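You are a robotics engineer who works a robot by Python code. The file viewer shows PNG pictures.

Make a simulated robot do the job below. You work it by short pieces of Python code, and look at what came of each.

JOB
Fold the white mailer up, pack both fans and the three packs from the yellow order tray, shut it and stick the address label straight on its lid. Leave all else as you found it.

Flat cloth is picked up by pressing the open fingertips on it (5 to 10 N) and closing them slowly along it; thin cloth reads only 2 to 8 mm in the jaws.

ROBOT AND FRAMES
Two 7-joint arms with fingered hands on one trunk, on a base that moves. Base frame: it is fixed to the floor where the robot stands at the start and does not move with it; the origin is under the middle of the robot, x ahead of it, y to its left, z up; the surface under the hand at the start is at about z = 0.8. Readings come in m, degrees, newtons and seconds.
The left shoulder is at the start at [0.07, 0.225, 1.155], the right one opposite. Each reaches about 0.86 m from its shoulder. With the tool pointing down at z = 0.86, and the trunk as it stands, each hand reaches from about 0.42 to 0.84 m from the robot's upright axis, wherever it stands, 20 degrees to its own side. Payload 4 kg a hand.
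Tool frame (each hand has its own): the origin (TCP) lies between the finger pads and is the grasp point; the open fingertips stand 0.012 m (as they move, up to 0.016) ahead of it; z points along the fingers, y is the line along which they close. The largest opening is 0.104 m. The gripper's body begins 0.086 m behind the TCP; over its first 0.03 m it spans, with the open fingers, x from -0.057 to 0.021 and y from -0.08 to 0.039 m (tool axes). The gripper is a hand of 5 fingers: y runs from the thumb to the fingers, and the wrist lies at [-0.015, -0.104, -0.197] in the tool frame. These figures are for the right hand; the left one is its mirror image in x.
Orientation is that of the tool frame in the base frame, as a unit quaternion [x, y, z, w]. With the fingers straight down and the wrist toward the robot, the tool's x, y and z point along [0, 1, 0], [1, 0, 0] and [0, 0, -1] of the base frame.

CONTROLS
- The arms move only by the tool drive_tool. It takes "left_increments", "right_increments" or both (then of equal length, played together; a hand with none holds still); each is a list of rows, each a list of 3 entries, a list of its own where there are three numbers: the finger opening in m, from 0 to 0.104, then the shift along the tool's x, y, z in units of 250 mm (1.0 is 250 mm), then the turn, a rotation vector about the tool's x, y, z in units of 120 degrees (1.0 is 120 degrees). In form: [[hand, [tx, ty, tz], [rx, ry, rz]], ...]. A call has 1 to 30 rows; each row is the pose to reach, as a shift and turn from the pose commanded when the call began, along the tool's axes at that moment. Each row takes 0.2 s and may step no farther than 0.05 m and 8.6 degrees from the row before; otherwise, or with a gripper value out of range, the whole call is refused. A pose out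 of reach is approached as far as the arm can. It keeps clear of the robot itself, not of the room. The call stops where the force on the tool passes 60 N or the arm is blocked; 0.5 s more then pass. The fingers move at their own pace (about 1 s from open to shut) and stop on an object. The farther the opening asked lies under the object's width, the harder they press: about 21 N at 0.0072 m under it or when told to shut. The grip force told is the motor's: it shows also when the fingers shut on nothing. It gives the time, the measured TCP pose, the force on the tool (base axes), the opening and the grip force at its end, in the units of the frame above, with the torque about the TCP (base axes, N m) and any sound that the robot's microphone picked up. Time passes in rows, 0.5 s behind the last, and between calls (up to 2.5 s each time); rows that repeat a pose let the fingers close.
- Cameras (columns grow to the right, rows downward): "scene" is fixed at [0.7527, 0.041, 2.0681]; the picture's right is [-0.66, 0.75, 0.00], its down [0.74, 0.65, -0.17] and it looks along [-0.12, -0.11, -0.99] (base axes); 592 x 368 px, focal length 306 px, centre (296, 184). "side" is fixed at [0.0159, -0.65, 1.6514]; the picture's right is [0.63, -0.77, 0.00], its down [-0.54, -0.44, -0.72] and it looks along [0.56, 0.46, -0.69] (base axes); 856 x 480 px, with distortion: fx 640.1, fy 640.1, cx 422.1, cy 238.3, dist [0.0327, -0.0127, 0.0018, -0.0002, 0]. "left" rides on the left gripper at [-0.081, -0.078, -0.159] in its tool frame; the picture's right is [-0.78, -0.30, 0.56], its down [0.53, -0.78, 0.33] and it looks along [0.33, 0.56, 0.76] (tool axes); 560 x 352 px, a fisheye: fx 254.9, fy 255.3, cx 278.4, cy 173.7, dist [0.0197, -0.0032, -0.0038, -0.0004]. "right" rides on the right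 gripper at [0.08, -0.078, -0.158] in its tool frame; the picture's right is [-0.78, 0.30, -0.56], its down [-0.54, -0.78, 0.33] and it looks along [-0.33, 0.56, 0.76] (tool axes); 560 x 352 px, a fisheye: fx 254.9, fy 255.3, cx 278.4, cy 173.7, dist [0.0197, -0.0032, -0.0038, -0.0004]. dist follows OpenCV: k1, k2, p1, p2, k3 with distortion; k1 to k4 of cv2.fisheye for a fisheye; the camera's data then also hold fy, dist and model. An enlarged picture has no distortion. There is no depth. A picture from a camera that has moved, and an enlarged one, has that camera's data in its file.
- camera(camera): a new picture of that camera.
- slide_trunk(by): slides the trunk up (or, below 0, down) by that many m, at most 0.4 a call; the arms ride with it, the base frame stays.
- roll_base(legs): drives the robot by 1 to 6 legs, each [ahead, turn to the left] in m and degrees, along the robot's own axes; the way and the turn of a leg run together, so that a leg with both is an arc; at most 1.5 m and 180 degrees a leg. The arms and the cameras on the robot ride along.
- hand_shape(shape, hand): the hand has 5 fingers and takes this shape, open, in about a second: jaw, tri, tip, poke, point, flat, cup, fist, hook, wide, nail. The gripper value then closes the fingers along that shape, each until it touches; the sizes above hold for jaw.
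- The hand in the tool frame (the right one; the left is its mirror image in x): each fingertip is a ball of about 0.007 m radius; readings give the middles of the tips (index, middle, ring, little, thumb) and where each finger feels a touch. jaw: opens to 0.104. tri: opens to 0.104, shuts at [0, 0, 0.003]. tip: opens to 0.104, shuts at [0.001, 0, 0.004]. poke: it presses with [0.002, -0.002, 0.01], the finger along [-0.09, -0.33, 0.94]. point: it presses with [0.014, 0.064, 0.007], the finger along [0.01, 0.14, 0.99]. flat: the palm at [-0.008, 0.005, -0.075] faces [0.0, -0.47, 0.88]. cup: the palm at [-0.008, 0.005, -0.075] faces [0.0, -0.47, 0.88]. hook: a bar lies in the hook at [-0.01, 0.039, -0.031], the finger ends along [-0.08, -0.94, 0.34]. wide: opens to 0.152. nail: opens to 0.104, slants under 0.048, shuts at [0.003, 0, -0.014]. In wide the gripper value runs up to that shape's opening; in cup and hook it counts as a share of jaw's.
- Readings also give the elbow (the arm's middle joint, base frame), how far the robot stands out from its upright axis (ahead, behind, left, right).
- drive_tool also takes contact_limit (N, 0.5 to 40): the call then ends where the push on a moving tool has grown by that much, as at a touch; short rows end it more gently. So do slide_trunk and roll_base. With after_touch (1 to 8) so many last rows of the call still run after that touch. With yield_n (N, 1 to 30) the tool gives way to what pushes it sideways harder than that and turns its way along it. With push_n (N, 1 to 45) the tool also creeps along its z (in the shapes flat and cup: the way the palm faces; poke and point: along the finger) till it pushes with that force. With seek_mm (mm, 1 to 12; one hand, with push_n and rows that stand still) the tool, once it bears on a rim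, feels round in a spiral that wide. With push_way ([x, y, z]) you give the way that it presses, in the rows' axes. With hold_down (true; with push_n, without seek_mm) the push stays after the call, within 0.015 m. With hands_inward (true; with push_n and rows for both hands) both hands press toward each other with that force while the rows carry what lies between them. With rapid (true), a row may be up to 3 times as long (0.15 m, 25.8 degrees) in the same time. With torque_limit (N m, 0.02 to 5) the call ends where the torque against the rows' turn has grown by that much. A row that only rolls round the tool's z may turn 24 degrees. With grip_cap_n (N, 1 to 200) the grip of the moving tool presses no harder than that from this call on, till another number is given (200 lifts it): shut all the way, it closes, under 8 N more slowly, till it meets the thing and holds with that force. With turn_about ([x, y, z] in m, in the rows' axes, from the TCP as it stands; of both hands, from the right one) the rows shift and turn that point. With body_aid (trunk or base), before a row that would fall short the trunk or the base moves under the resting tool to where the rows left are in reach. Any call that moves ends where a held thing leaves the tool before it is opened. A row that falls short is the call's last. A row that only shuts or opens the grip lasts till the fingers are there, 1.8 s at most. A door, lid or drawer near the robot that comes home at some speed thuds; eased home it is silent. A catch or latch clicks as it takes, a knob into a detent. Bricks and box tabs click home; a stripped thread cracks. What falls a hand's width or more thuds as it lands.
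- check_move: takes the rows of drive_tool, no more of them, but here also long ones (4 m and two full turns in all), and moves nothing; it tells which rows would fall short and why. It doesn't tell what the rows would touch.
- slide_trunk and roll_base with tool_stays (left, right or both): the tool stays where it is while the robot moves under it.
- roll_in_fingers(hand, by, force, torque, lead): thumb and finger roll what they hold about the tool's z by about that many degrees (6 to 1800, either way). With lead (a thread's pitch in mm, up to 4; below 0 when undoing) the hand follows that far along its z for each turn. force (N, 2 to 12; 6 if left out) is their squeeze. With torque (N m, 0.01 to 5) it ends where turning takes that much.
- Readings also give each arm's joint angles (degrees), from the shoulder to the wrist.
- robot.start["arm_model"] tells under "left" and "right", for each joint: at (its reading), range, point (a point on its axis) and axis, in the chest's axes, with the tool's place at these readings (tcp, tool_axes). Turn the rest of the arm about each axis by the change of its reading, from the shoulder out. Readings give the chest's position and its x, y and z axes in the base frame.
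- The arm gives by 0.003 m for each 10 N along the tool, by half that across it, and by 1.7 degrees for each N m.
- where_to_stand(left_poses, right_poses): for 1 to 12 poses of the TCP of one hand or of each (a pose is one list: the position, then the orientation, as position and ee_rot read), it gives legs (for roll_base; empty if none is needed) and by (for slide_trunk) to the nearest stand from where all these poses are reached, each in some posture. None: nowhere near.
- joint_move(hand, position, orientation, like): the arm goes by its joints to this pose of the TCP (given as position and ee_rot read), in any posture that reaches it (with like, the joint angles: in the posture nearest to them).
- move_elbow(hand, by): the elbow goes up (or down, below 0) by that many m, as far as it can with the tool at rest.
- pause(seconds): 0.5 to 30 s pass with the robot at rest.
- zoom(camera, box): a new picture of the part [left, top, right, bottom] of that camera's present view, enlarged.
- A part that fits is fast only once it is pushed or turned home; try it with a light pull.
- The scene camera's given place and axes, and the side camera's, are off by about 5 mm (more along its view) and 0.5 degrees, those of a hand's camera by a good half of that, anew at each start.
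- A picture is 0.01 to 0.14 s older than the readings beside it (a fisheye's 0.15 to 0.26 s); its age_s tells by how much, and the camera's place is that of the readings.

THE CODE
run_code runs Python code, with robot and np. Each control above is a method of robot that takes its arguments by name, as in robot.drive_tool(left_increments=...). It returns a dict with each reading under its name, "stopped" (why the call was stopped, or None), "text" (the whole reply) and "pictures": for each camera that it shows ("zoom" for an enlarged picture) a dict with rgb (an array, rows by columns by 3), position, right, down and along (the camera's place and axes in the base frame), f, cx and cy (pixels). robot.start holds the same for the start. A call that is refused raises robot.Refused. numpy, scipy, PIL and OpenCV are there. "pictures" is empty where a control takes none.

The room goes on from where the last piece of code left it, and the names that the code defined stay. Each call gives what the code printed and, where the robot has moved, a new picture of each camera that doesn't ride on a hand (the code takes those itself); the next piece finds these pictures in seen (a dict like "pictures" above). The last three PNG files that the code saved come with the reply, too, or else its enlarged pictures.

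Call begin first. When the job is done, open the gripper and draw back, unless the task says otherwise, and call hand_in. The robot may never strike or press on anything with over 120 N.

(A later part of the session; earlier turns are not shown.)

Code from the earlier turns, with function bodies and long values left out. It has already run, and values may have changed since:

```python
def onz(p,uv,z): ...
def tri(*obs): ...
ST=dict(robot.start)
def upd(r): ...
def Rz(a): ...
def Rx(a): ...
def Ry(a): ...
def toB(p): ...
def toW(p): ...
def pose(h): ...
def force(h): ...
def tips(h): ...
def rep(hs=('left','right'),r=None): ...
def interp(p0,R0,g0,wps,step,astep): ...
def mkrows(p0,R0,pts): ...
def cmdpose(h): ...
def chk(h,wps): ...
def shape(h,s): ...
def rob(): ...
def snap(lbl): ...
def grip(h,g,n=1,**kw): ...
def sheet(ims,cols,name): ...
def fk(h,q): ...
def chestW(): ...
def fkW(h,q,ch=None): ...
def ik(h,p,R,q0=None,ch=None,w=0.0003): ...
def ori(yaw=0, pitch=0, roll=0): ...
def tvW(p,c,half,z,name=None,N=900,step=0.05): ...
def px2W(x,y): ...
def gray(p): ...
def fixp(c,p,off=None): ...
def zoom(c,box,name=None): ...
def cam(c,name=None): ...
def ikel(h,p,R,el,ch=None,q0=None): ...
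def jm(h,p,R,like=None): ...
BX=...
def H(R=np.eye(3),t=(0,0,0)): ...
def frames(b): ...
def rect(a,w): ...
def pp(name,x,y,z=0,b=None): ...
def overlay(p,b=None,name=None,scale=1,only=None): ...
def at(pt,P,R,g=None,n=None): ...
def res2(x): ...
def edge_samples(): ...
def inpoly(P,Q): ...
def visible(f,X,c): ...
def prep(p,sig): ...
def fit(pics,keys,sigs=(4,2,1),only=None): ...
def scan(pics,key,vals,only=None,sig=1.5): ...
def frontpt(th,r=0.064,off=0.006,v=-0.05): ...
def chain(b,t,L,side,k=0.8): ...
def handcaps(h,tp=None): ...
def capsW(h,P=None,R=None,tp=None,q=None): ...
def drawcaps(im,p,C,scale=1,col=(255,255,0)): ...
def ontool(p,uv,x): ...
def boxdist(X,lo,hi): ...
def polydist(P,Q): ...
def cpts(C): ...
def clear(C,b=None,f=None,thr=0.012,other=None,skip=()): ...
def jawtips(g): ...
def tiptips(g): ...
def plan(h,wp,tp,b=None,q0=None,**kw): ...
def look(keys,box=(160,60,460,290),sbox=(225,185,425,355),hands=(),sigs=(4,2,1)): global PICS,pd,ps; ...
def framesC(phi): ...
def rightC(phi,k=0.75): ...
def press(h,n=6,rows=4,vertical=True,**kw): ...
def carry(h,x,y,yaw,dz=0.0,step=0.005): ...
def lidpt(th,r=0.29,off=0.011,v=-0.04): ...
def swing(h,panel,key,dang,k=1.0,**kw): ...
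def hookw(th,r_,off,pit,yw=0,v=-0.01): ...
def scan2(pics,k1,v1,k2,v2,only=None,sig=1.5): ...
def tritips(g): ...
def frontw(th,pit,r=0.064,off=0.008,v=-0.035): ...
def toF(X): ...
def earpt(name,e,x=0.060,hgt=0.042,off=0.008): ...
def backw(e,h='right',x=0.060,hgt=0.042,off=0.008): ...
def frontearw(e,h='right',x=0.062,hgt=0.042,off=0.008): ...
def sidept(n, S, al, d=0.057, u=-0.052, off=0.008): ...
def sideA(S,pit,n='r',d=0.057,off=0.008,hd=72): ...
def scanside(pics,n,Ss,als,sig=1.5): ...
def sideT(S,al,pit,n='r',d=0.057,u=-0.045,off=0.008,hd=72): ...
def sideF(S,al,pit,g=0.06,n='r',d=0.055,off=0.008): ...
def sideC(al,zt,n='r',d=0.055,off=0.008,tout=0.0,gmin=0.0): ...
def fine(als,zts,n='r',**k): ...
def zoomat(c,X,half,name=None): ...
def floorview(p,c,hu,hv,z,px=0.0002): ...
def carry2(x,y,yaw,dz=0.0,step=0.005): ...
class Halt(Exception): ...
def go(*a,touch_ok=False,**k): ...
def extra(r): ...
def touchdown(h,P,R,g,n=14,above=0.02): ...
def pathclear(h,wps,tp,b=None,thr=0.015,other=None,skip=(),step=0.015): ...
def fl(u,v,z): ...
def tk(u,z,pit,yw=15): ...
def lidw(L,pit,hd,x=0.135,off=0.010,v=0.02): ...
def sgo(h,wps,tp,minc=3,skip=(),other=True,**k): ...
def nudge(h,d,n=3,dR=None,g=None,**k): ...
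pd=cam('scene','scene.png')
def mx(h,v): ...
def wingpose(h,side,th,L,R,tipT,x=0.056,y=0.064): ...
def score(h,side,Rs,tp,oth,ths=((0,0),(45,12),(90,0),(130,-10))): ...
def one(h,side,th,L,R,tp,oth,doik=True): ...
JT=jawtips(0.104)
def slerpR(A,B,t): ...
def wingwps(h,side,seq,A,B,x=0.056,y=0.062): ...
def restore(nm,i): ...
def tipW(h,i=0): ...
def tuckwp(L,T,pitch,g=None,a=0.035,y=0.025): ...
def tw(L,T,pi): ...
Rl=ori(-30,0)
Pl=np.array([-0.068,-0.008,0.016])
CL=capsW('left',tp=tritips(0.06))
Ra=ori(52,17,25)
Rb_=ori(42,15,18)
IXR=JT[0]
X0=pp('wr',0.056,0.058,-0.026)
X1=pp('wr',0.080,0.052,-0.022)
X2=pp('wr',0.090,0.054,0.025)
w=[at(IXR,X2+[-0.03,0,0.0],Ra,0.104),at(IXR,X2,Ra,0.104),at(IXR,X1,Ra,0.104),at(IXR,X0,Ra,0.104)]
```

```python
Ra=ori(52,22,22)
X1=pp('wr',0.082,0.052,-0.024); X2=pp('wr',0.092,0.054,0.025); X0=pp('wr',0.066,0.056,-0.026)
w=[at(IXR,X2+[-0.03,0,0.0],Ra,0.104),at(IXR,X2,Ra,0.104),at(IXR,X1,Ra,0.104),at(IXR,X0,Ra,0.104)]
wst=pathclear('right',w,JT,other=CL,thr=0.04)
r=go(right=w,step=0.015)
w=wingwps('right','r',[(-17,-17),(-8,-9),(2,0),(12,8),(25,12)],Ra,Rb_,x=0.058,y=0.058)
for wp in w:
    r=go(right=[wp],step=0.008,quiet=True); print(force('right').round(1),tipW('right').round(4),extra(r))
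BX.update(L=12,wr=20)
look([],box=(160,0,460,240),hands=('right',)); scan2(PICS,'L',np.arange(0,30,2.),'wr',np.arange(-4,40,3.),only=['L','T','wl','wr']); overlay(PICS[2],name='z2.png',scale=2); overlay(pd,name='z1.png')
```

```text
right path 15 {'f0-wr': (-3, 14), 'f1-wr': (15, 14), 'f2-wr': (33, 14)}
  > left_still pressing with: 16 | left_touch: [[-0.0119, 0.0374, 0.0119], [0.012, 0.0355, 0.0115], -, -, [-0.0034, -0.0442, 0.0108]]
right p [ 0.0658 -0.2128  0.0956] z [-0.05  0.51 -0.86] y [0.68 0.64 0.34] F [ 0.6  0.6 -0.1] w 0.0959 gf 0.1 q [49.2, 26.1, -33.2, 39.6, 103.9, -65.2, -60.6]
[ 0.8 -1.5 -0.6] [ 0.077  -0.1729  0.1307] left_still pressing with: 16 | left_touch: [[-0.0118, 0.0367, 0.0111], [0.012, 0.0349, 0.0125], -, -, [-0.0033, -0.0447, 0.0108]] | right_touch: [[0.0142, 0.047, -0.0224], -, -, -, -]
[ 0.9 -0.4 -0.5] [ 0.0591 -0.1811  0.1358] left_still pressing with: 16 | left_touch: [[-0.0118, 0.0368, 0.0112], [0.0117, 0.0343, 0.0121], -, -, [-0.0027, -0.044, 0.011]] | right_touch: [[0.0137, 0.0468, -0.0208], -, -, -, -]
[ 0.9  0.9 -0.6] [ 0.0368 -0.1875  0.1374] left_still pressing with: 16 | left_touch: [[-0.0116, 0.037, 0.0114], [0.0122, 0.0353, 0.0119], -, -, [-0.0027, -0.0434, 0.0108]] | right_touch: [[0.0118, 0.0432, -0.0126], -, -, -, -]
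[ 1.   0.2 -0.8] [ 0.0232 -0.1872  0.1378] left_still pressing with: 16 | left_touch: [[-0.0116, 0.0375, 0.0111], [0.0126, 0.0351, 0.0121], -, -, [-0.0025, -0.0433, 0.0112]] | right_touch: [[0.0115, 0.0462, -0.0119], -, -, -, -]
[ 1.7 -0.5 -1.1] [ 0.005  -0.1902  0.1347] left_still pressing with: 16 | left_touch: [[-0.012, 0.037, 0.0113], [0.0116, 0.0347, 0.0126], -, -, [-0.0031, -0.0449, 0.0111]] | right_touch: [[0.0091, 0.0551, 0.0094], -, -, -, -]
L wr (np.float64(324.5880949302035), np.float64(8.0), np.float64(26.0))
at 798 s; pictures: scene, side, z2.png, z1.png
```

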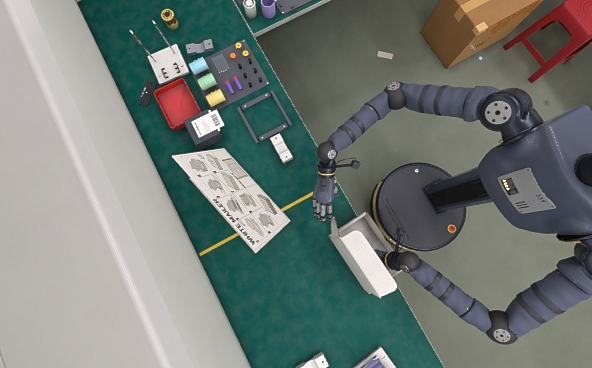

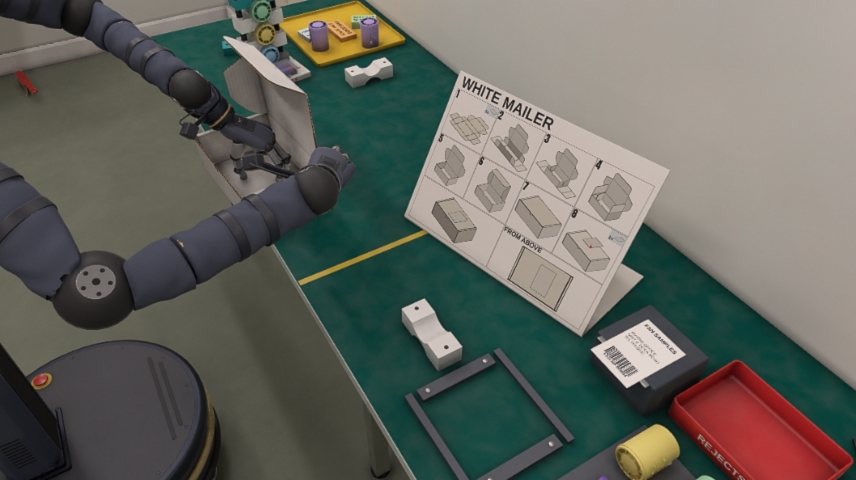

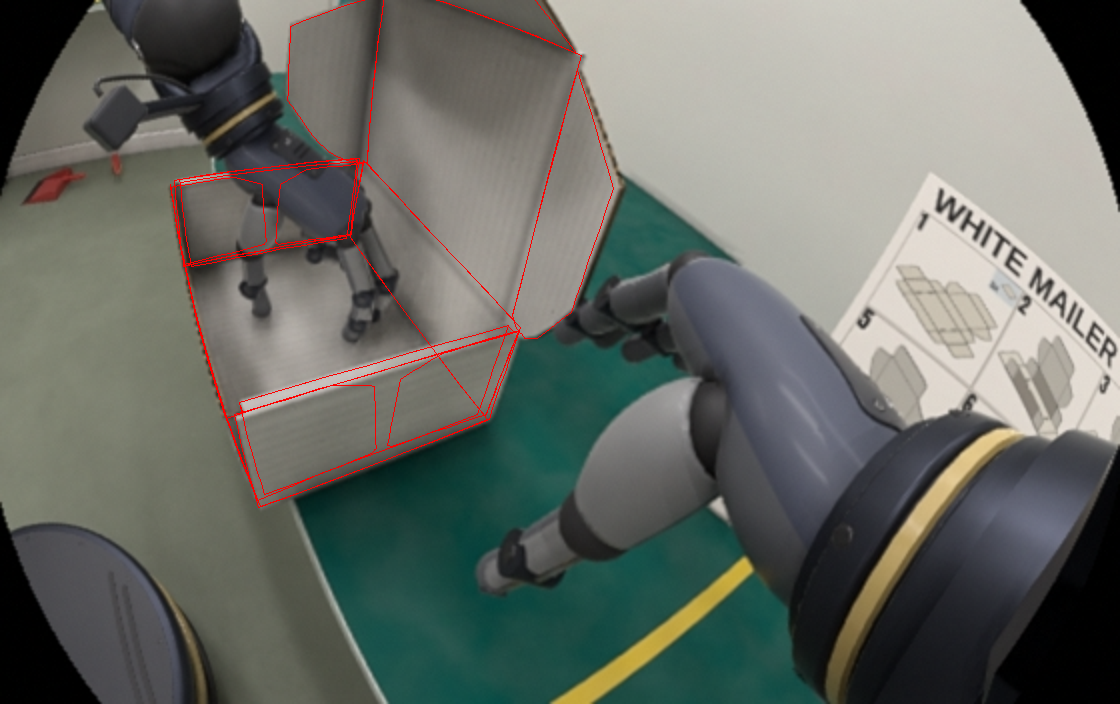

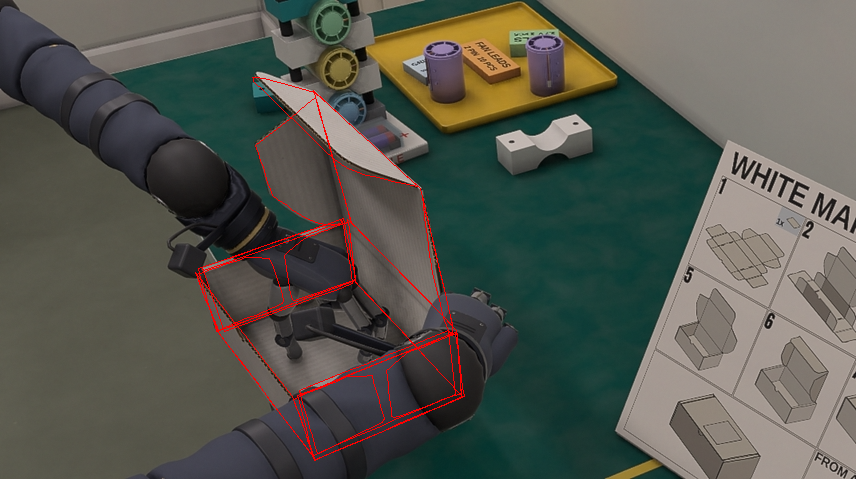

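```python
print(np.linalg.inv(frames(BX)['wr'])@np.r_[tipW('right'),1])
for th,L,y in[(38,10,0.061),(52,10,0.064),(68,7,0.066),(85,2,0.068),(100,-3,0.07),(114,-7,0.07),(127,-9,0.07)]:
    wp=wingwps('right','r',[(th,L)],Ra,Rb_,x=0.055,y=y)
    r=go(right=wp,step=0.008,quiet=True); print(th,force('right').round(1),tipW('right').round(4),ST['right_touch'] if 'right_touch' in r else None)
BX.update(L=-9,wr=122)
look([],box=(160,0,460,240),hands=('right',)); scan2(PICS,'L',np.arange(-20,8,2.),'wr',np.arange(104,136,2.),only=['L','T','wl','wr']); overlay(PICS[2],name='z2.png',scale=2); overlay(pd,name='z1.png')
```

```text
[ 0.0688  0.0526 -0.0049  1.    ]
38 [ 2.  -2.  -1.3] [ 0.0046 -0.1736  0.1468] [[0.0127, 0.0542, -0.0144], None, None, None, None]
52 [ 1.8 -1.1 -1.3] [-0.0119 -0.1713  0.1437] [[0.0102, 0.0565, 0.0035], None, None, None, None]
68 [ 1.6 -2.1 -0.7] [-0.0265 -0.1635  0.1433] [[0.0091, 0.0579, 0.0106], None, None, None, None]
85 [ 0.3 -1.5 -1. ] [-0.031  -0.1491  0.1487] [[0.0103, 0.0556, 0.0096], None, None, None, None]
100 [ 0.3 -1.5 -1.1] [-0.0173 -0.128   0.1633] [[0.0098, 0.0676, 0.0058], None, None, None, None]
114 [ 0.2 -1.2  0.6] [-0.0127 -0.1156  0.1648] [[0.0106, 0.0668, 0.0075], None, None, None, None]
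127 [-0.4 -3.2  0. ] [-0.0126 -0.1046  0.1632] [[0.01, 0.0587, 0.0104], [-0.0076, 0.0661, 0.0056], None, None, None]
L wr (np.float64(255.58839341826535), np.float64(-8.0), np.float64(124.0))
at 810 s; pictures: scene, side, z2.png, z1.png
```

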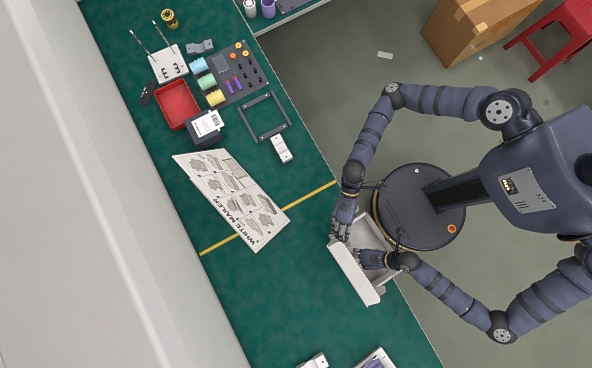

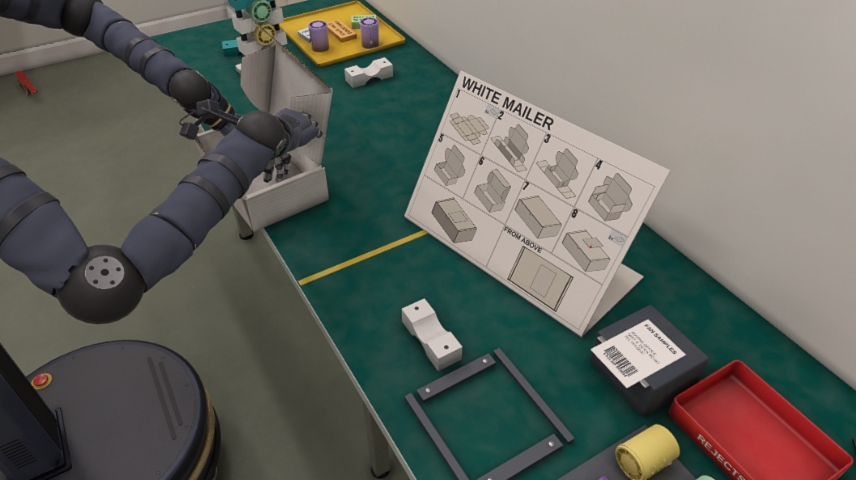

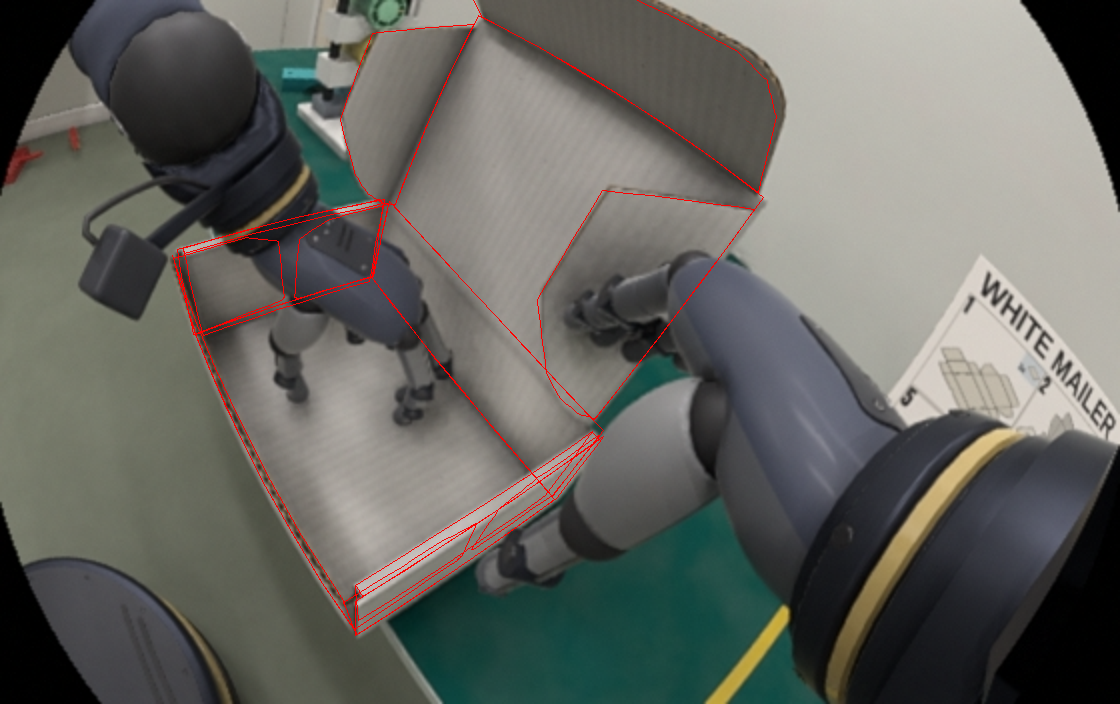

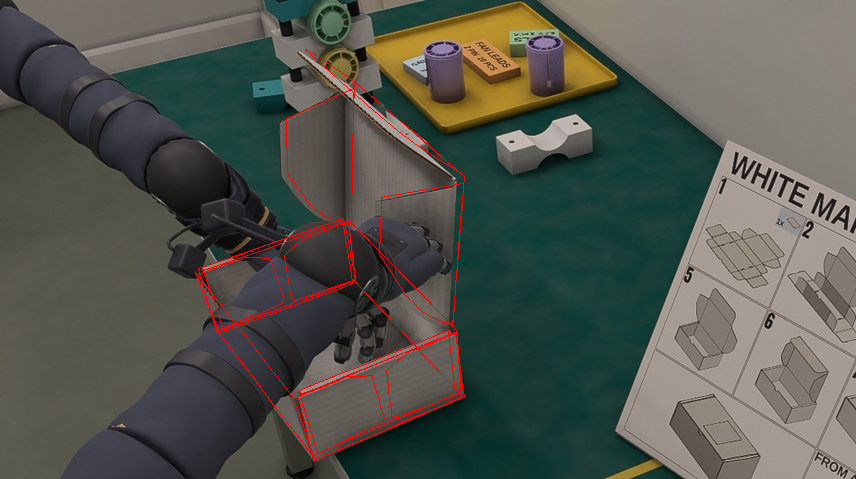

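```python
w=wingwps('right','r',[(108,-6),(90,-6),(68,-6)],Ra,Rb_,x=0.06,y=0.072)
r=go(right=w,step=0.012)
look([],box=(160,0,460,240),hands=('right','left')); scan2(PICS,'L',np.arange(-20,8,2.),'wr',np.arange(70,100,2.)); fit(PICS,['x','y','yaw','B','F','L','T','wl','wr'],(2,1)); overlay(PICS[2],name='z2.png',scale=2); overlay(pd,name='z1.png')
```

```text
> left_still pressing with: 16 | left_touch: [[-0.0114, 0.0366, 0.0105], [0.0123, 0.0363, 0.0115], -, -, [-0.0028, -0.0435, 0.0112]]
right p [-0.0459 -0.2012  0.1478] z [-0.02  0.45 -0.89] y [0.73 0.61 0.29] F [0.  0.2 0. ] w 0.0972 gf 0.0 q [31.1, 49.0, -35.8, 91.6, 96.4, -49.5, -26.3]
L wr (np.float64(1123.5082301641748), np.float64(-6.0), np.float64(92.0))
{'x': -0.069, 'y': -0.0206, 'yaw': 5.5, 'B': 86.7, 'F': 86.5, 'L': -6.0, 'T': 50.6, 'wl': 89.2, 'wr': 92.8} 1052
at 814 s; pictures: scene, side, z2.png, z1.png
```

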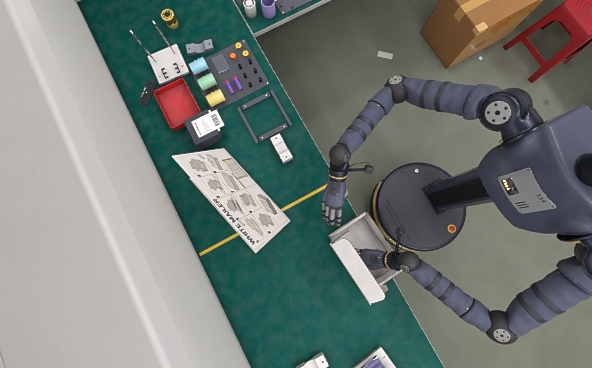

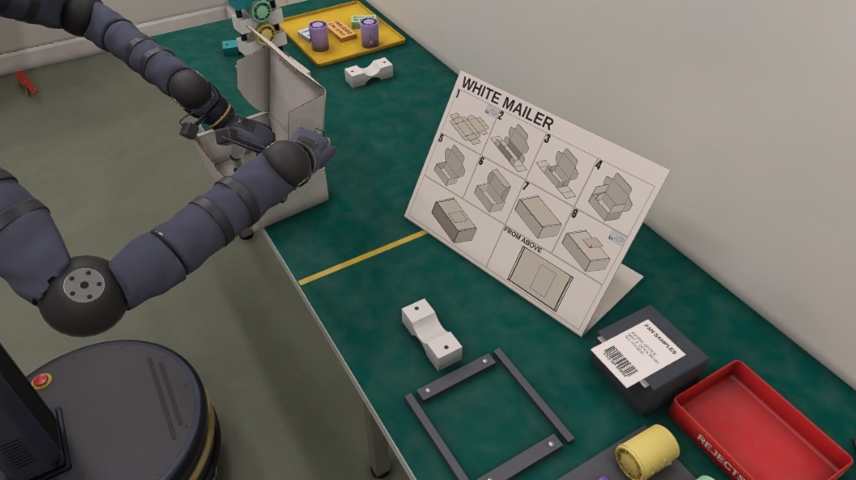

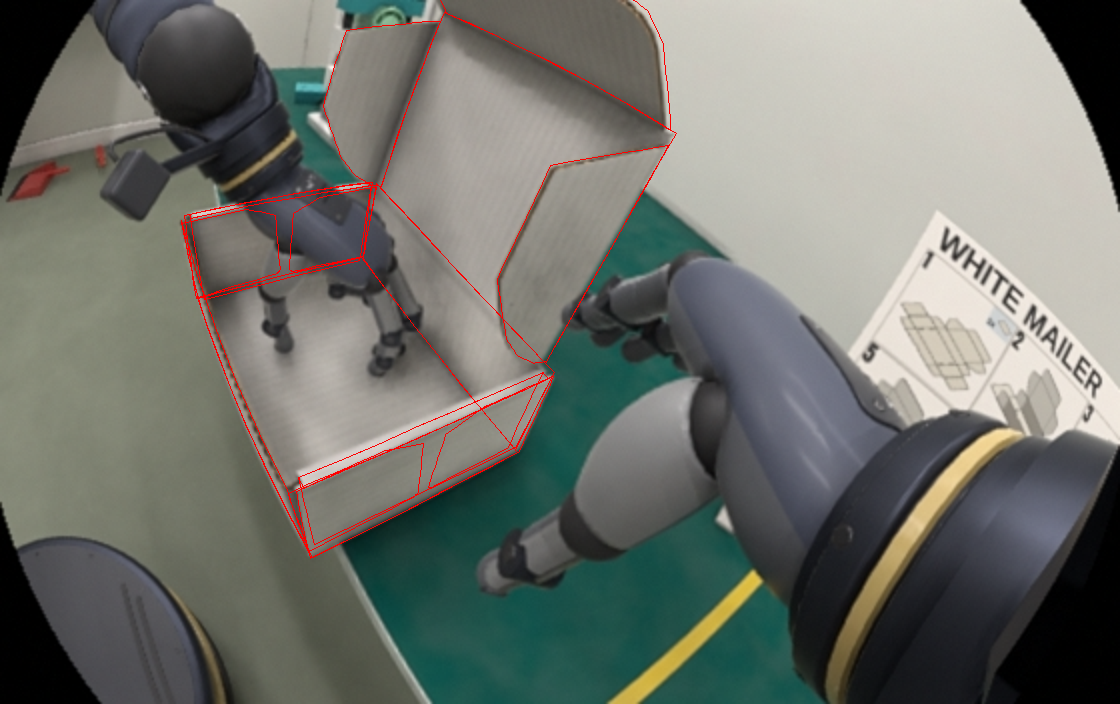

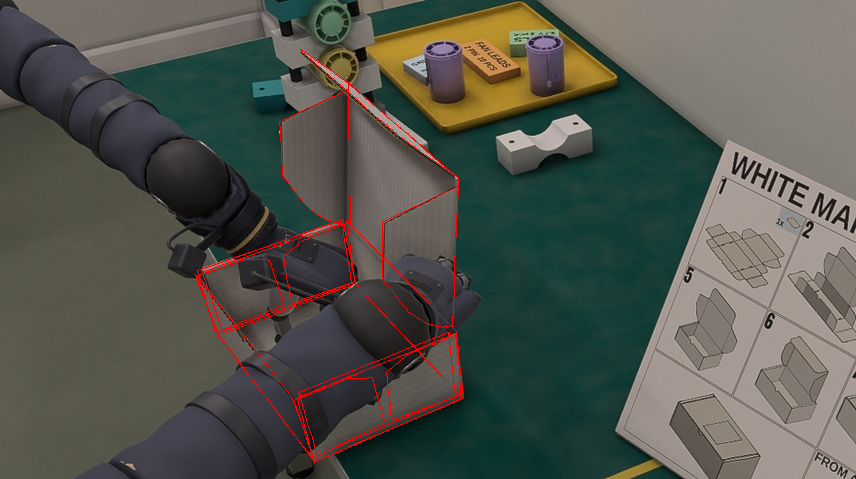

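```python
BX.update(x=-0.0685,y=-0.019,wl=91,T=52)
CL=capsW('left',tp=tritips(0.06))
def tw(L,pi,g,a=0.042,T=52): return (pp('T',a,-0.045,-0.002,{**BX,'L':L,'T':T}),ori(BX['yaw'],pi),g)
P,R=cmdpose('right')
w=[(P+[-0.03,-0.02,0.08],R,0.08),(np.array([-0.08,-0.17,0.32]),ori(20,30,5),0.05),tw(BX['L'],38,0.05,a=0.11),tw(BX['L'],38,0.05)]
wst=pathclear('right',w,jawtips(0.05),other=CL,thr=0.04); print(chk('right',w))
for L,pi in[(-25,25),(-45,12),(-60,3)]: plan('right',tw(L,pi,0),jawtips(0.003),{**BX,'L':L},other=CL,thr=0.02)
```

```text
right path 28 {'th-T': (22, 25), 'f0-T': (24, 24), 'f1-T': (24, 24), 'f2-T': (24, 24), 'f3-T': (25, 26)}
every row is in reach
right fingertips at the last pose, as now bent (base frame): [[0.743, 0.209, 1.105], [0.742, 0.192, 1.106], [0.735, 0.177, 1.11], [0.717, 0.165, 1.123], [0.653, 0.227, 1.035]]
right [ 0.082 -0.05   0.264] q [ 46.  10. -40.  94.   1. -72.  38.]  {'th-T': -2, 'f2-T': 0, 'f3-T': 0, 'f0-T': 1, 'f1-T': 1}
right [ 0.139 -0.044  0.233] q [ 62.   8. -50.  67.  20. -68.  38.]  {'f3-T': -2, 'th-T': -2, 'f2-T': 0, 'f0-T': 1, 'f1-T': 1}
right [ 0.174 -0.041  0.197] q [ 74.   0. -62.  38.  38. -58.  32.]  {'f3-T': -3, 'th-T': -2, 'f2-T': 0, 'f0-T': 1, 'f1-T': 1}
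at 816 s; pictures: scene, side
```

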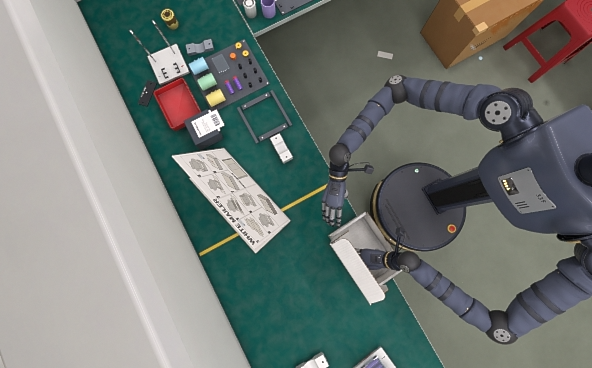

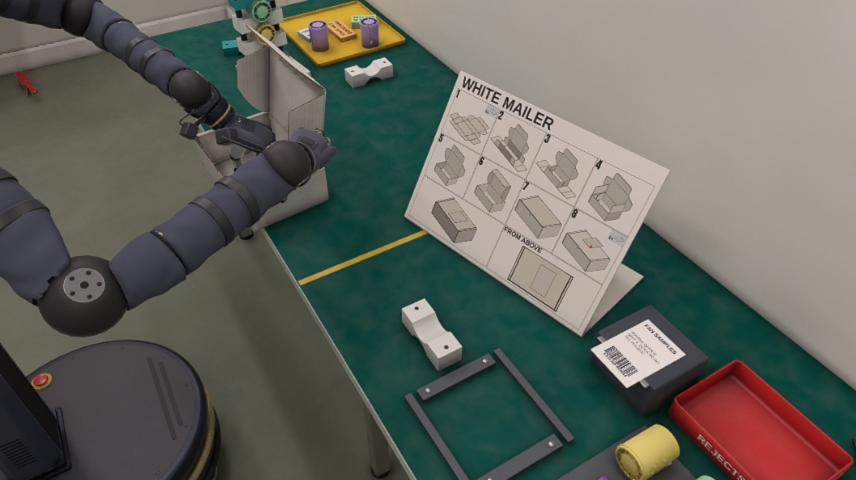

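```python
r=go(right=w,step=0.02)
r=grip('right',0.0,2,grip_cap_n=10); print(extra(r))
for L,pi in[(-16,33),(-27,26),(-39,19),(-51,13),(-62,8)]:
    r=go(right=[tw(L,pi,0.0,T=55)],step=0.012,astep=4,quiet=True); print(L,force('right').round(1),r['stopped'])
BX.update(L=-62,T=55); look([],box=(160,0,460,240))
r=go(right=[tw(-47,14,0.0),tw(-33,22,0.0)],step=0.012,astep=4)
r=grip('right',0.05,2)
P,R=cmdpose('right'); r=go(right=[(P-R[:,2]*0.07,R,0.05)],step=0.015)
BX.update(L=-32,T=52)
look([],box=(160,0,460,240),hands=('right',)); scan2(PICS,'L',np.arange(-44,-14,2.),'T',np.arange(40,66,2.),only=['L','T','wl','wr']); overlay(PICS[2],name='z2.png',scale=2); overlay(pd,name='z3.png')
```

```text
> left_still pressing with: 16 | left_touch: [[-0.0122, 0.0358, 0.0129], [0.012, 0.0365, 0.0119], -, -, [-0.0024, -0.0447, 0.0112]]
right p [ 0.0208 -0.0557  0.272 ] z [ 0.61  0.05 -0.79] y [0.79 0.08 0.61] F [-0.6 -0.1  0.1] w 0.049 gf 0.2 q [41.3, 21.9, -52.0, 112.3, -11.3, -71.4, 54.9]
left_mean force: [-0.35, 1.38, 15.39] | left_still pressing with: 16 | left_touch: [[-0.011, 0.037, 0.0119], [0.0119, 0.0356, 0.0123], -, -, [-0.0029, -0.0433, 0.0107]] | right_mean force: [-0.14, 0.14, 0.02] | right_touch: [[0.0054, -0.0019, 0.0044], [-0.0096, -0.0007, 0.0048], [-0.0273, -0.0034, 0.0013], [-0.0436, -0.0039, -0.0111], [-0.0004, -0.0048, 0.0021]]
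-16 [-0.2 -1.8  0. ] None
-27 [-0.7  1.3  0.1] None
-39 [-1.7  2.   0.6] None
-51 [-2.2 -0.3 -0.4] None
-62 [-3.1  1.7  0.7] None
  > left_still pressing with: 16 | left_touch: [[-0.0122, 0.0362, 0.011], [0.0114, 0.0363, 0.012], -, -, [-0.0027, -0.0441, 0.0105]] | right_touch: [[0.0066, -0.0026, 0.0038], [-0.011, -0.003, 0.0036], [-0.0264, -0.0031, -0.0001], [-0.0431, -0.0019, -0.0118], [-0.0005, -0.0055, 0.0024]]
right p [ 0.1067 -0.0475  0.2544] z [ 0.38  0.03 -0.92] y [0.92 0.08 0.38] F [ 0.2 -3.4  0.7] w 0.0004 gf 9.8 q [54.3, 13.5, -49.5, 86.1, 8.2, -69.2, 45.4]
  > left_still pressing with: 16 | left_touch: [[-0.012, 0.0371, 0.0113], [0.0119, 0.036, 0.012], -, -, [-0.0018, -0.0436, 0.0112]]
right p [ 0.0775 -0.0478  0.317 ] z [ 0.38  0.03 -0.92] y [0.92 0.08 0.38] F [-0.2  0.  -0.1] w 0.0483 gf 0.1 q [58.4, 14.6, -47.6, 94.5, 12.1, -80.0, 44.5]
L T (np.float64(326.08703213343904), np.float64(-30.0), np.float64(52.0))
at 837 s; pictures: scene, side, z1.png, z2.png, z3.png
```

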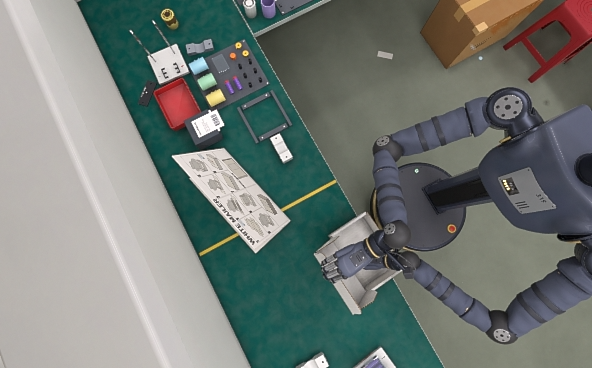

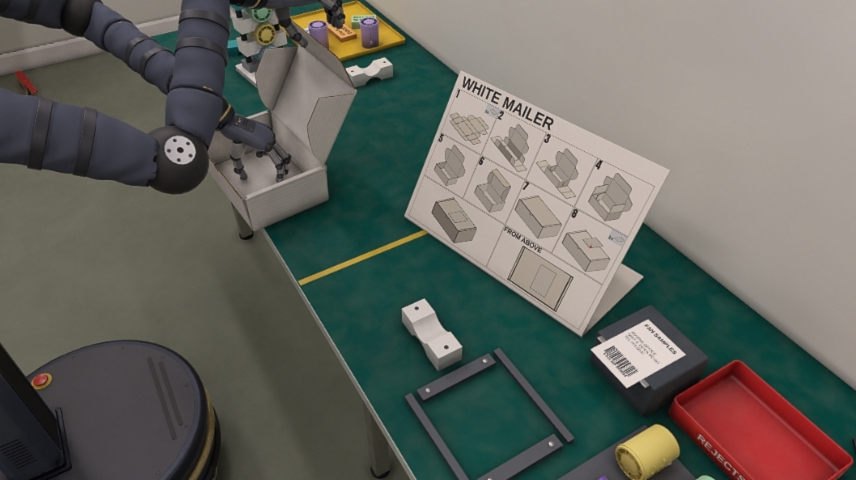

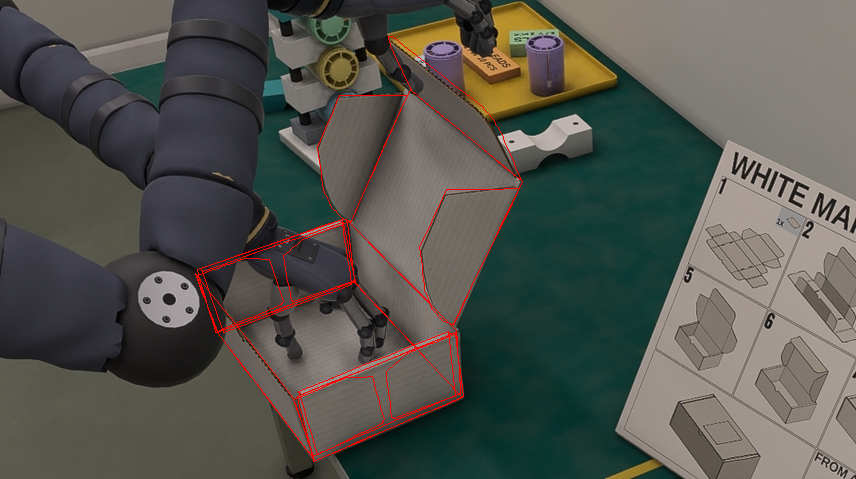

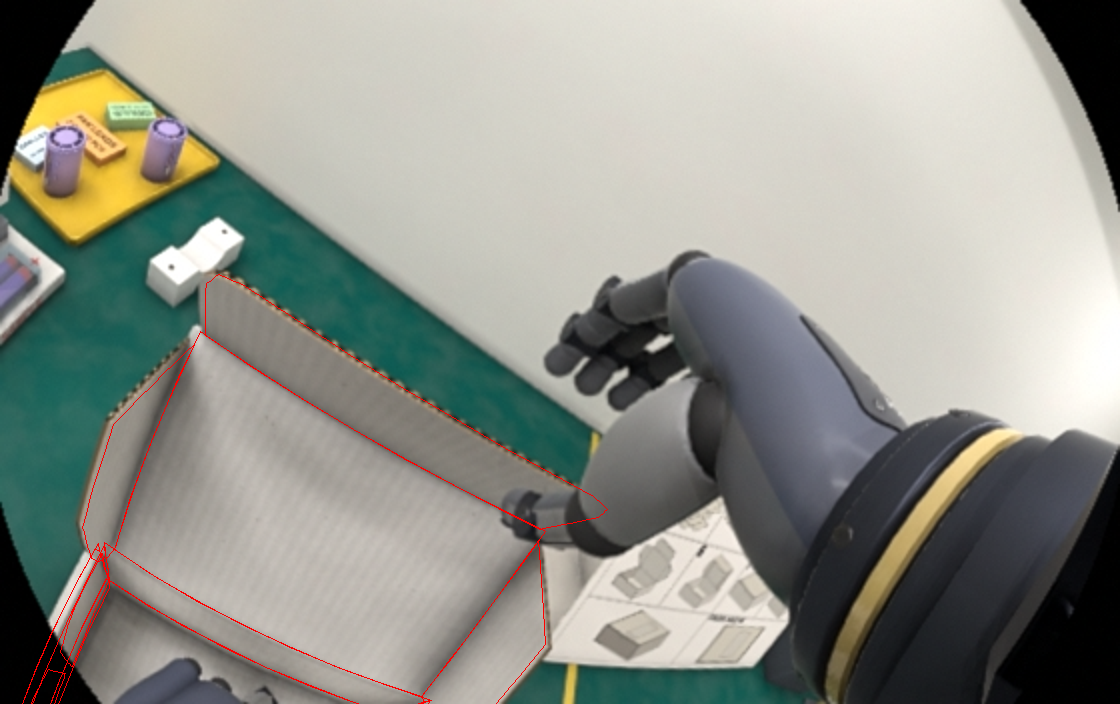

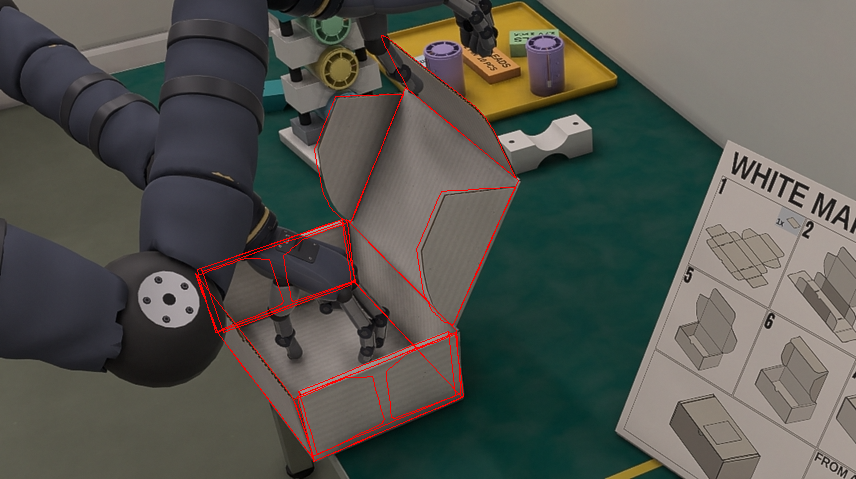

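```python
BX['L']=-30.5
P,R=cmdpose('right'); yaw=BX['yaw']
Pr=fl(-0.035,-0.1225,0.058); Rr=ori(yaw+88,0)
w=[(P+[-0.05,-0.04,0.02],ori(10,15),0.05),(np.array([-0.07,-0.16,0.28]),ori(45,5),0.05),(Pr+[0,0,0.09],Rr,0.045),(Pr,Rr,0.045)]
sgo('right',w,jawtips(0.045),minc=6)
r=grip('right',0.0,2,grip_cap_n=10); print(extra(r)); rep('right')
P,R=pose('left'); r=go(left=[(P+[0,0,0.02],ori(-30,0),0.06)],step=0.01)
Pl=pp('F',0.058,-0.075,-0.0015); Rl=ori(yaw-10,5)
w=[(P+[0,0.01,0.12],ori(-25,0),0.06),(Pl+[0.004,0,0.07],Rl,0.04),(Pl,Rl,0.04)]
print(Pl); pathclear('left',w,tritips(0.04),other=capsW('right'),thr=0.02); print(chk('left',w))
```

```text
right path 29 {}
  > left_still pressing with: 16 | left_touch: [[-0.0123, 0.0385, 0.0111], [0.0125, 0.0361, 0.0124], -, -, [-0.003, -0.0441, 0.0104]]
right p [-0.0909 -0.1442  0.0632] z [-0. -0. -1.] y [-0.05  1.   -0.  ] F [ 0.2  0.2 -0.1] w 0.0456 gf 0.2 q [37.8, 32.3, -43.8, 83.5, 79.8, -77.1, -64.2]
left_mean force: [-0.35, 1.22, 15.58] | left_still pressing with: 16 | left_touch: [[-0.0115, 0.0376, 0.012], [0.0123, 0.0358, 0.0109], -, -, [-0.003, -0.0444, 0.0111]] | right_mean force: [0.47, 1.28, 0.2] | right_touch: [[0.0071, 0.0038, 0.0043], [-0.0107, 0.0042, 0.0036], [-0.0274, 0.0065, 0.0], [-0.0428, 0.0048, -0.0121], [0.0001, -0.0055, 0.0029]]
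right p [-0.0921 -0.1442  0.0623] z [-0. -0. -1.] y [-0.06  1.   -0.  ] F [ 0.3  2.8 -0.1] w 0.0038 gf 10.0 q [37.8, 32.2, -43.9, 83.5, 79.8, -77.1, -64.3]
  > right_touch: [[0.0061, 0.0042, 0.0038], [-0.0114, 0.0054, 0.0047], [-0.0272, 0.0058, 0.0003], [-0.0415, 0.0057, -0.0124], [0.0001, -0.0051, 0.0033]]
left p [-0.0687 -0.007   0.0305] z [ 0.01  0.   -1.  ] y [ 0.87 -0.5   0.  ] F [-1.   0.4  0.2] w 0.0592 gf 0.1 q [54.1, 24.6, -85.7, 92.5, 28.2, -54.3, 51.1]
[-0.1618  0.0474  0.0608]
left path 19 {'f2-F': (3, 18), 'f3-Al': (11, 18), 'f3-F': (13, 18), 'f3-Il': (13, 18), 'th-F': (14, 16), 'f2-Il': (14, 18), 'f2-Al': (16, 18), 'f0-F': (17, 18), 'f3-Sl': (17, 18), 'f3-eFl': (18, 18), 'f1-F': (20, 18)}
every row is in reach
left fingertips at the last pose, as now bent (base frame): [[0.592, 0.353, 0.859], [0.6, 0.368, 0.859], [0.563, 0.403, 0.915], [0.565, 0.414, 0.921], [0.528, 0.392, 0.854]]
at 844 s; pictures: scene, side
```

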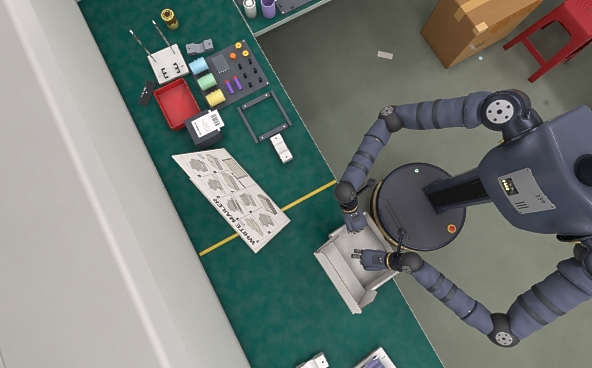

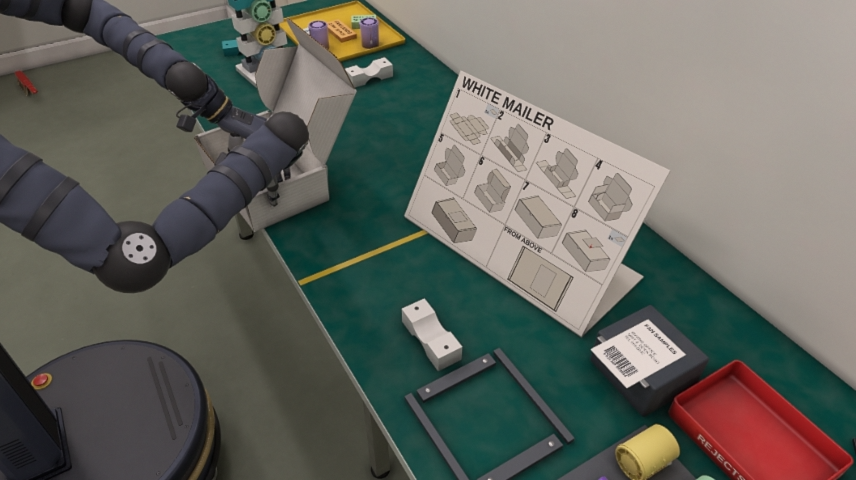

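```python
w[-1]=(Pl+[0,0,0.004],Rl,0.04)
r=go(left=w,step=0.02)
r=grip('left',0.0,2,grip_cap_n=10); print(extra(r)); rep('left')
r=carry2(-0.012,-0.01,0.0,dz=0.001)
look(['x','y','yaw','B','F','L','T','wl','wr'],box=(160,0,460,240),hands=('left','right'),sigs=(3,1.5)); overlay(PICS[2],name='z2.png',scale=2)
```

```text
> right_touch: [[0.0052, 0.0045, 0.0039], [-0.0114, 0.0053, 0.0045], [-0.0277, 0.005, 0.0], [-0.0418, 0.006, -0.0123], [0.0008, -0.0047, 0.0028]]
left p [-0.1638  0.0479  0.0632] z [ 0.08 -0.01 -1.  ] y [ 0.99 -0.08  0.08] F [ 0.6 -0.6  0.3] w 0.0381 gf 0.0 q [46.4, 33.3, -87.4, 119.7, 6.4, -83.3, 84.1]
left_mean force: [0.63, -0.58, -0.01] | left_touch: [[-0.0096, 0.0051, 0.0044], [0.0084, 0.0016, 0.0037], -, -, [0.0005, -0.0002, 0.002]] | right_mean force: [-0.52, 0.96, 1.86] | right_touch: [[0.0056, 0.0051, 0.0036], [-0.0103, 0.0045, 0.0035], [-0.0283, 0.0046, -0.0006], [-0.0428, 0.0061, -0.0121], [0.0011, -0.0051, 0.0032]]
left p [-0.1638  0.0474  0.0641] z [ 0.08 -0.01 -1.  ] y [ 0.99 -0.08  0.08] F [ 1.3 -1.1 -0.2] w 0.0012 gf 10.1 q [46.4, 33.3, -87.4, 119.7, 6.4, -83.2, 84.2]
  > left_touch: [[-0.0095, 0.0046, 0.0041], [0.0081, 0.0012, 0.0041], -, -, [0.0003, 0.0003, 0.0021]] | right_touch: [[0.0053, 0.0046, 0.0037], [-0.0105, 0.0044, 0.0035], [-0.0274, 0.0051, 0.0011], [-0.0429, 0.0052, -0.0124], [0.0009, -0.0059, 0.0035]]
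left p [-0.0986  0.066   0.0663] z [ 0.08 -0.02 -1.  ] y [ 0.98 -0.17  0.08] F [ 0.7 -0.8  0.2] w 0.0021 gf 9.8 q [51.9, 36.0, -85.3, 111.0, 14.8, -69.5, 75.2]
right p [-0.0462 -0.1343  0.064 ] z [-0. -0. -1.] y [ 0.03  1.   -0.  ] F [-0.7  1.3 -1.4] w 0.0047 gf 9.8 q [42.5, 27.2, -43.9, 74.2, 78.0, -76.0, -63.2]
{'x': -0.0113, 'y': -0.0128, 'yaw': 0.0, 'B': 89.9, 'F': 86.5, 'L': -30.5, 'T': 51.4, 'wl': 90.5, 'wr': 100.2} 1265
at 854 s; pictures: scene, side, z1.png, z2.png
```

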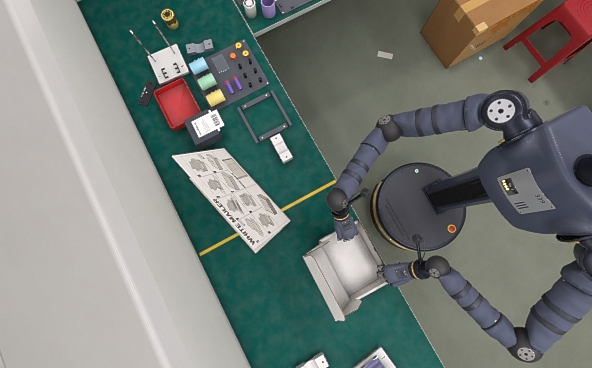

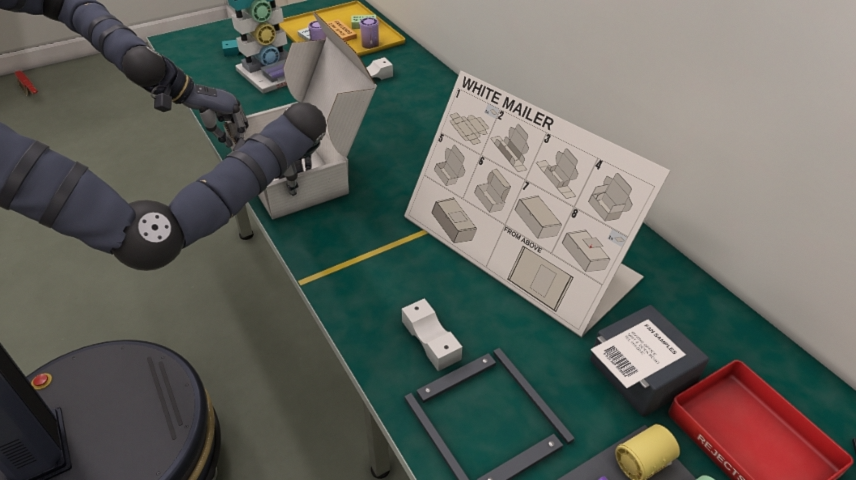

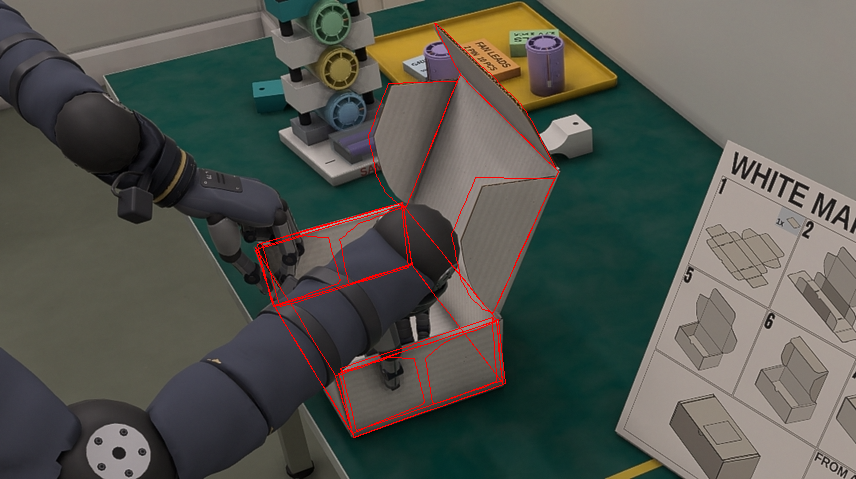

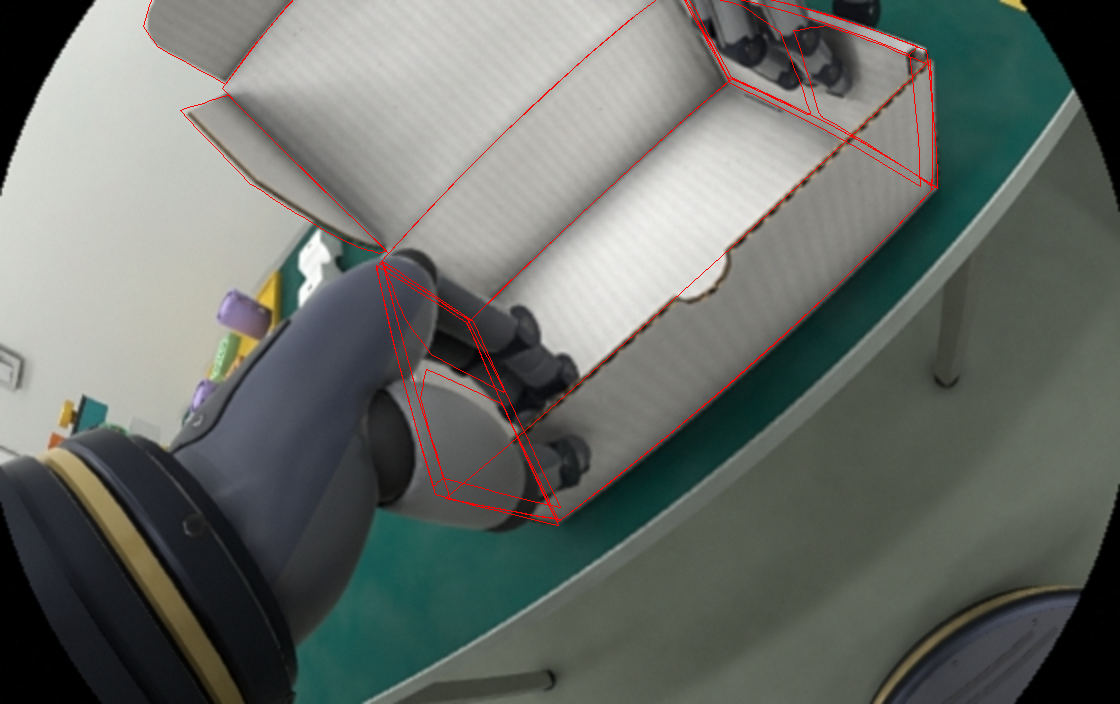

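```python
W_={}
for h in('left','right'):
    P,R=cmdpose(h); W_[h]=[(P-[0,0,0.001],R,None),(P-[0,0,0.001],R,0.04,3)]
r=go(**W_)
W_={}
for h in('left','right'):
    P,R=cmdpose(h); W_[h]=[(P+[0,0,0.09],R,0.04)]
r=go(**W_,step=0.015)
P,R=cmdpose('right'); sgo('right',[(np.array([-0.10,-0.24,0.19]),ori(45,5,10),0.05)],jawtips(0.05))
P,R=cmdpose('left'); sgo('left',[(np.array([-0.10,0.17,0.22]),ori(-25,5,-5),0.05)],tritips(0.05))
BX.update(B=86.5,wr=93)
look(['x','y','yaw','B','F','L','T','wl','wr'],box=(160,0,460,240),hands=('left','right'),sigs=(3,1.5,1)); overlay(PICS[2],name='z2.png',scale=2); overlay(PICS[3],name='z3.png',scale=2)
```

```text
> left_mean force: [-0.19, -0.23, 0.1] | right_mean force: [-0.18, 0.0, -0.22]
left p [-0.0986  0.0644  0.0633] z [ 0.08 -0.02 -1.  ] y [ 0.98 -0.17  0.08] F [0.2 0.2 0.4] w 0.0413 gf 0.1 q [51.8, 36.0, -85.3, 110.9, 14.7, -69.3, 75.2]
right p [-0.0462 -0.1344  0.0639] z [-0. -0. -1.] y [ 0.04  1.   -0.  ] F [ 0.3  0.2 -0.3] w 0.0383 gf 0.0 q [42.4, 27.2, -43.8, 74.2, 78.0, -75.9, -63.1]
left p [-0.0986  0.065   0.1551] z [ 0.08 -0.02 -1.  ] y [ 0.98 -0.17  0.08] F [ 0.8 -0.2 -0.4] w 0.0413 gf 0.1 q [60.5, 37.7, -81.1, 119.9, 25.9, -78.9, 72.8]
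right p [-0.0454 -0.1346  0.1543] z [-0. -0. -1.] y [ 0.04  1.   -0.  ] F [0.8 0.5 0.1] w 0.0383 gf 0.1 q [48.7, 30.3, -42.7, 82.8, 81.3, -83.0, -53.7]
right path 9 {}
right p [-0.1004 -0.2393  0.1895] z [-0.06  0.19 -0.98] y [0.71 0.69 0.09] F [-0.6 -0.2 -0.8] w 0.0477 gf 0.1 q [26.6, 54.2, -24.4, 108.5, 80.3, -66.7, -12.5]
left path 9 {}
left p [-0.0991  0.1698  0.2195] z [ 0.04 -0.11 -0.99] y [ 0.9  -0.42  0.08] F [ 0.9 -0.6  0.7] w 0.0495 gf 0.1 q [66.8, 63.5, -75.4, 123.8, 54.7, -54.3, 43.2]
{'x': -0.0142, 'y': -0.0169, 'yaw': 0.7, 'B': 88.5, 'F': 88.4, 'L': -29.4, 'T': 53.4, 'wl': 95.9, 'wr': 92.3} 1495
at 861 s; pictures: scene, side, z1.png, z2.png, z3.png
```

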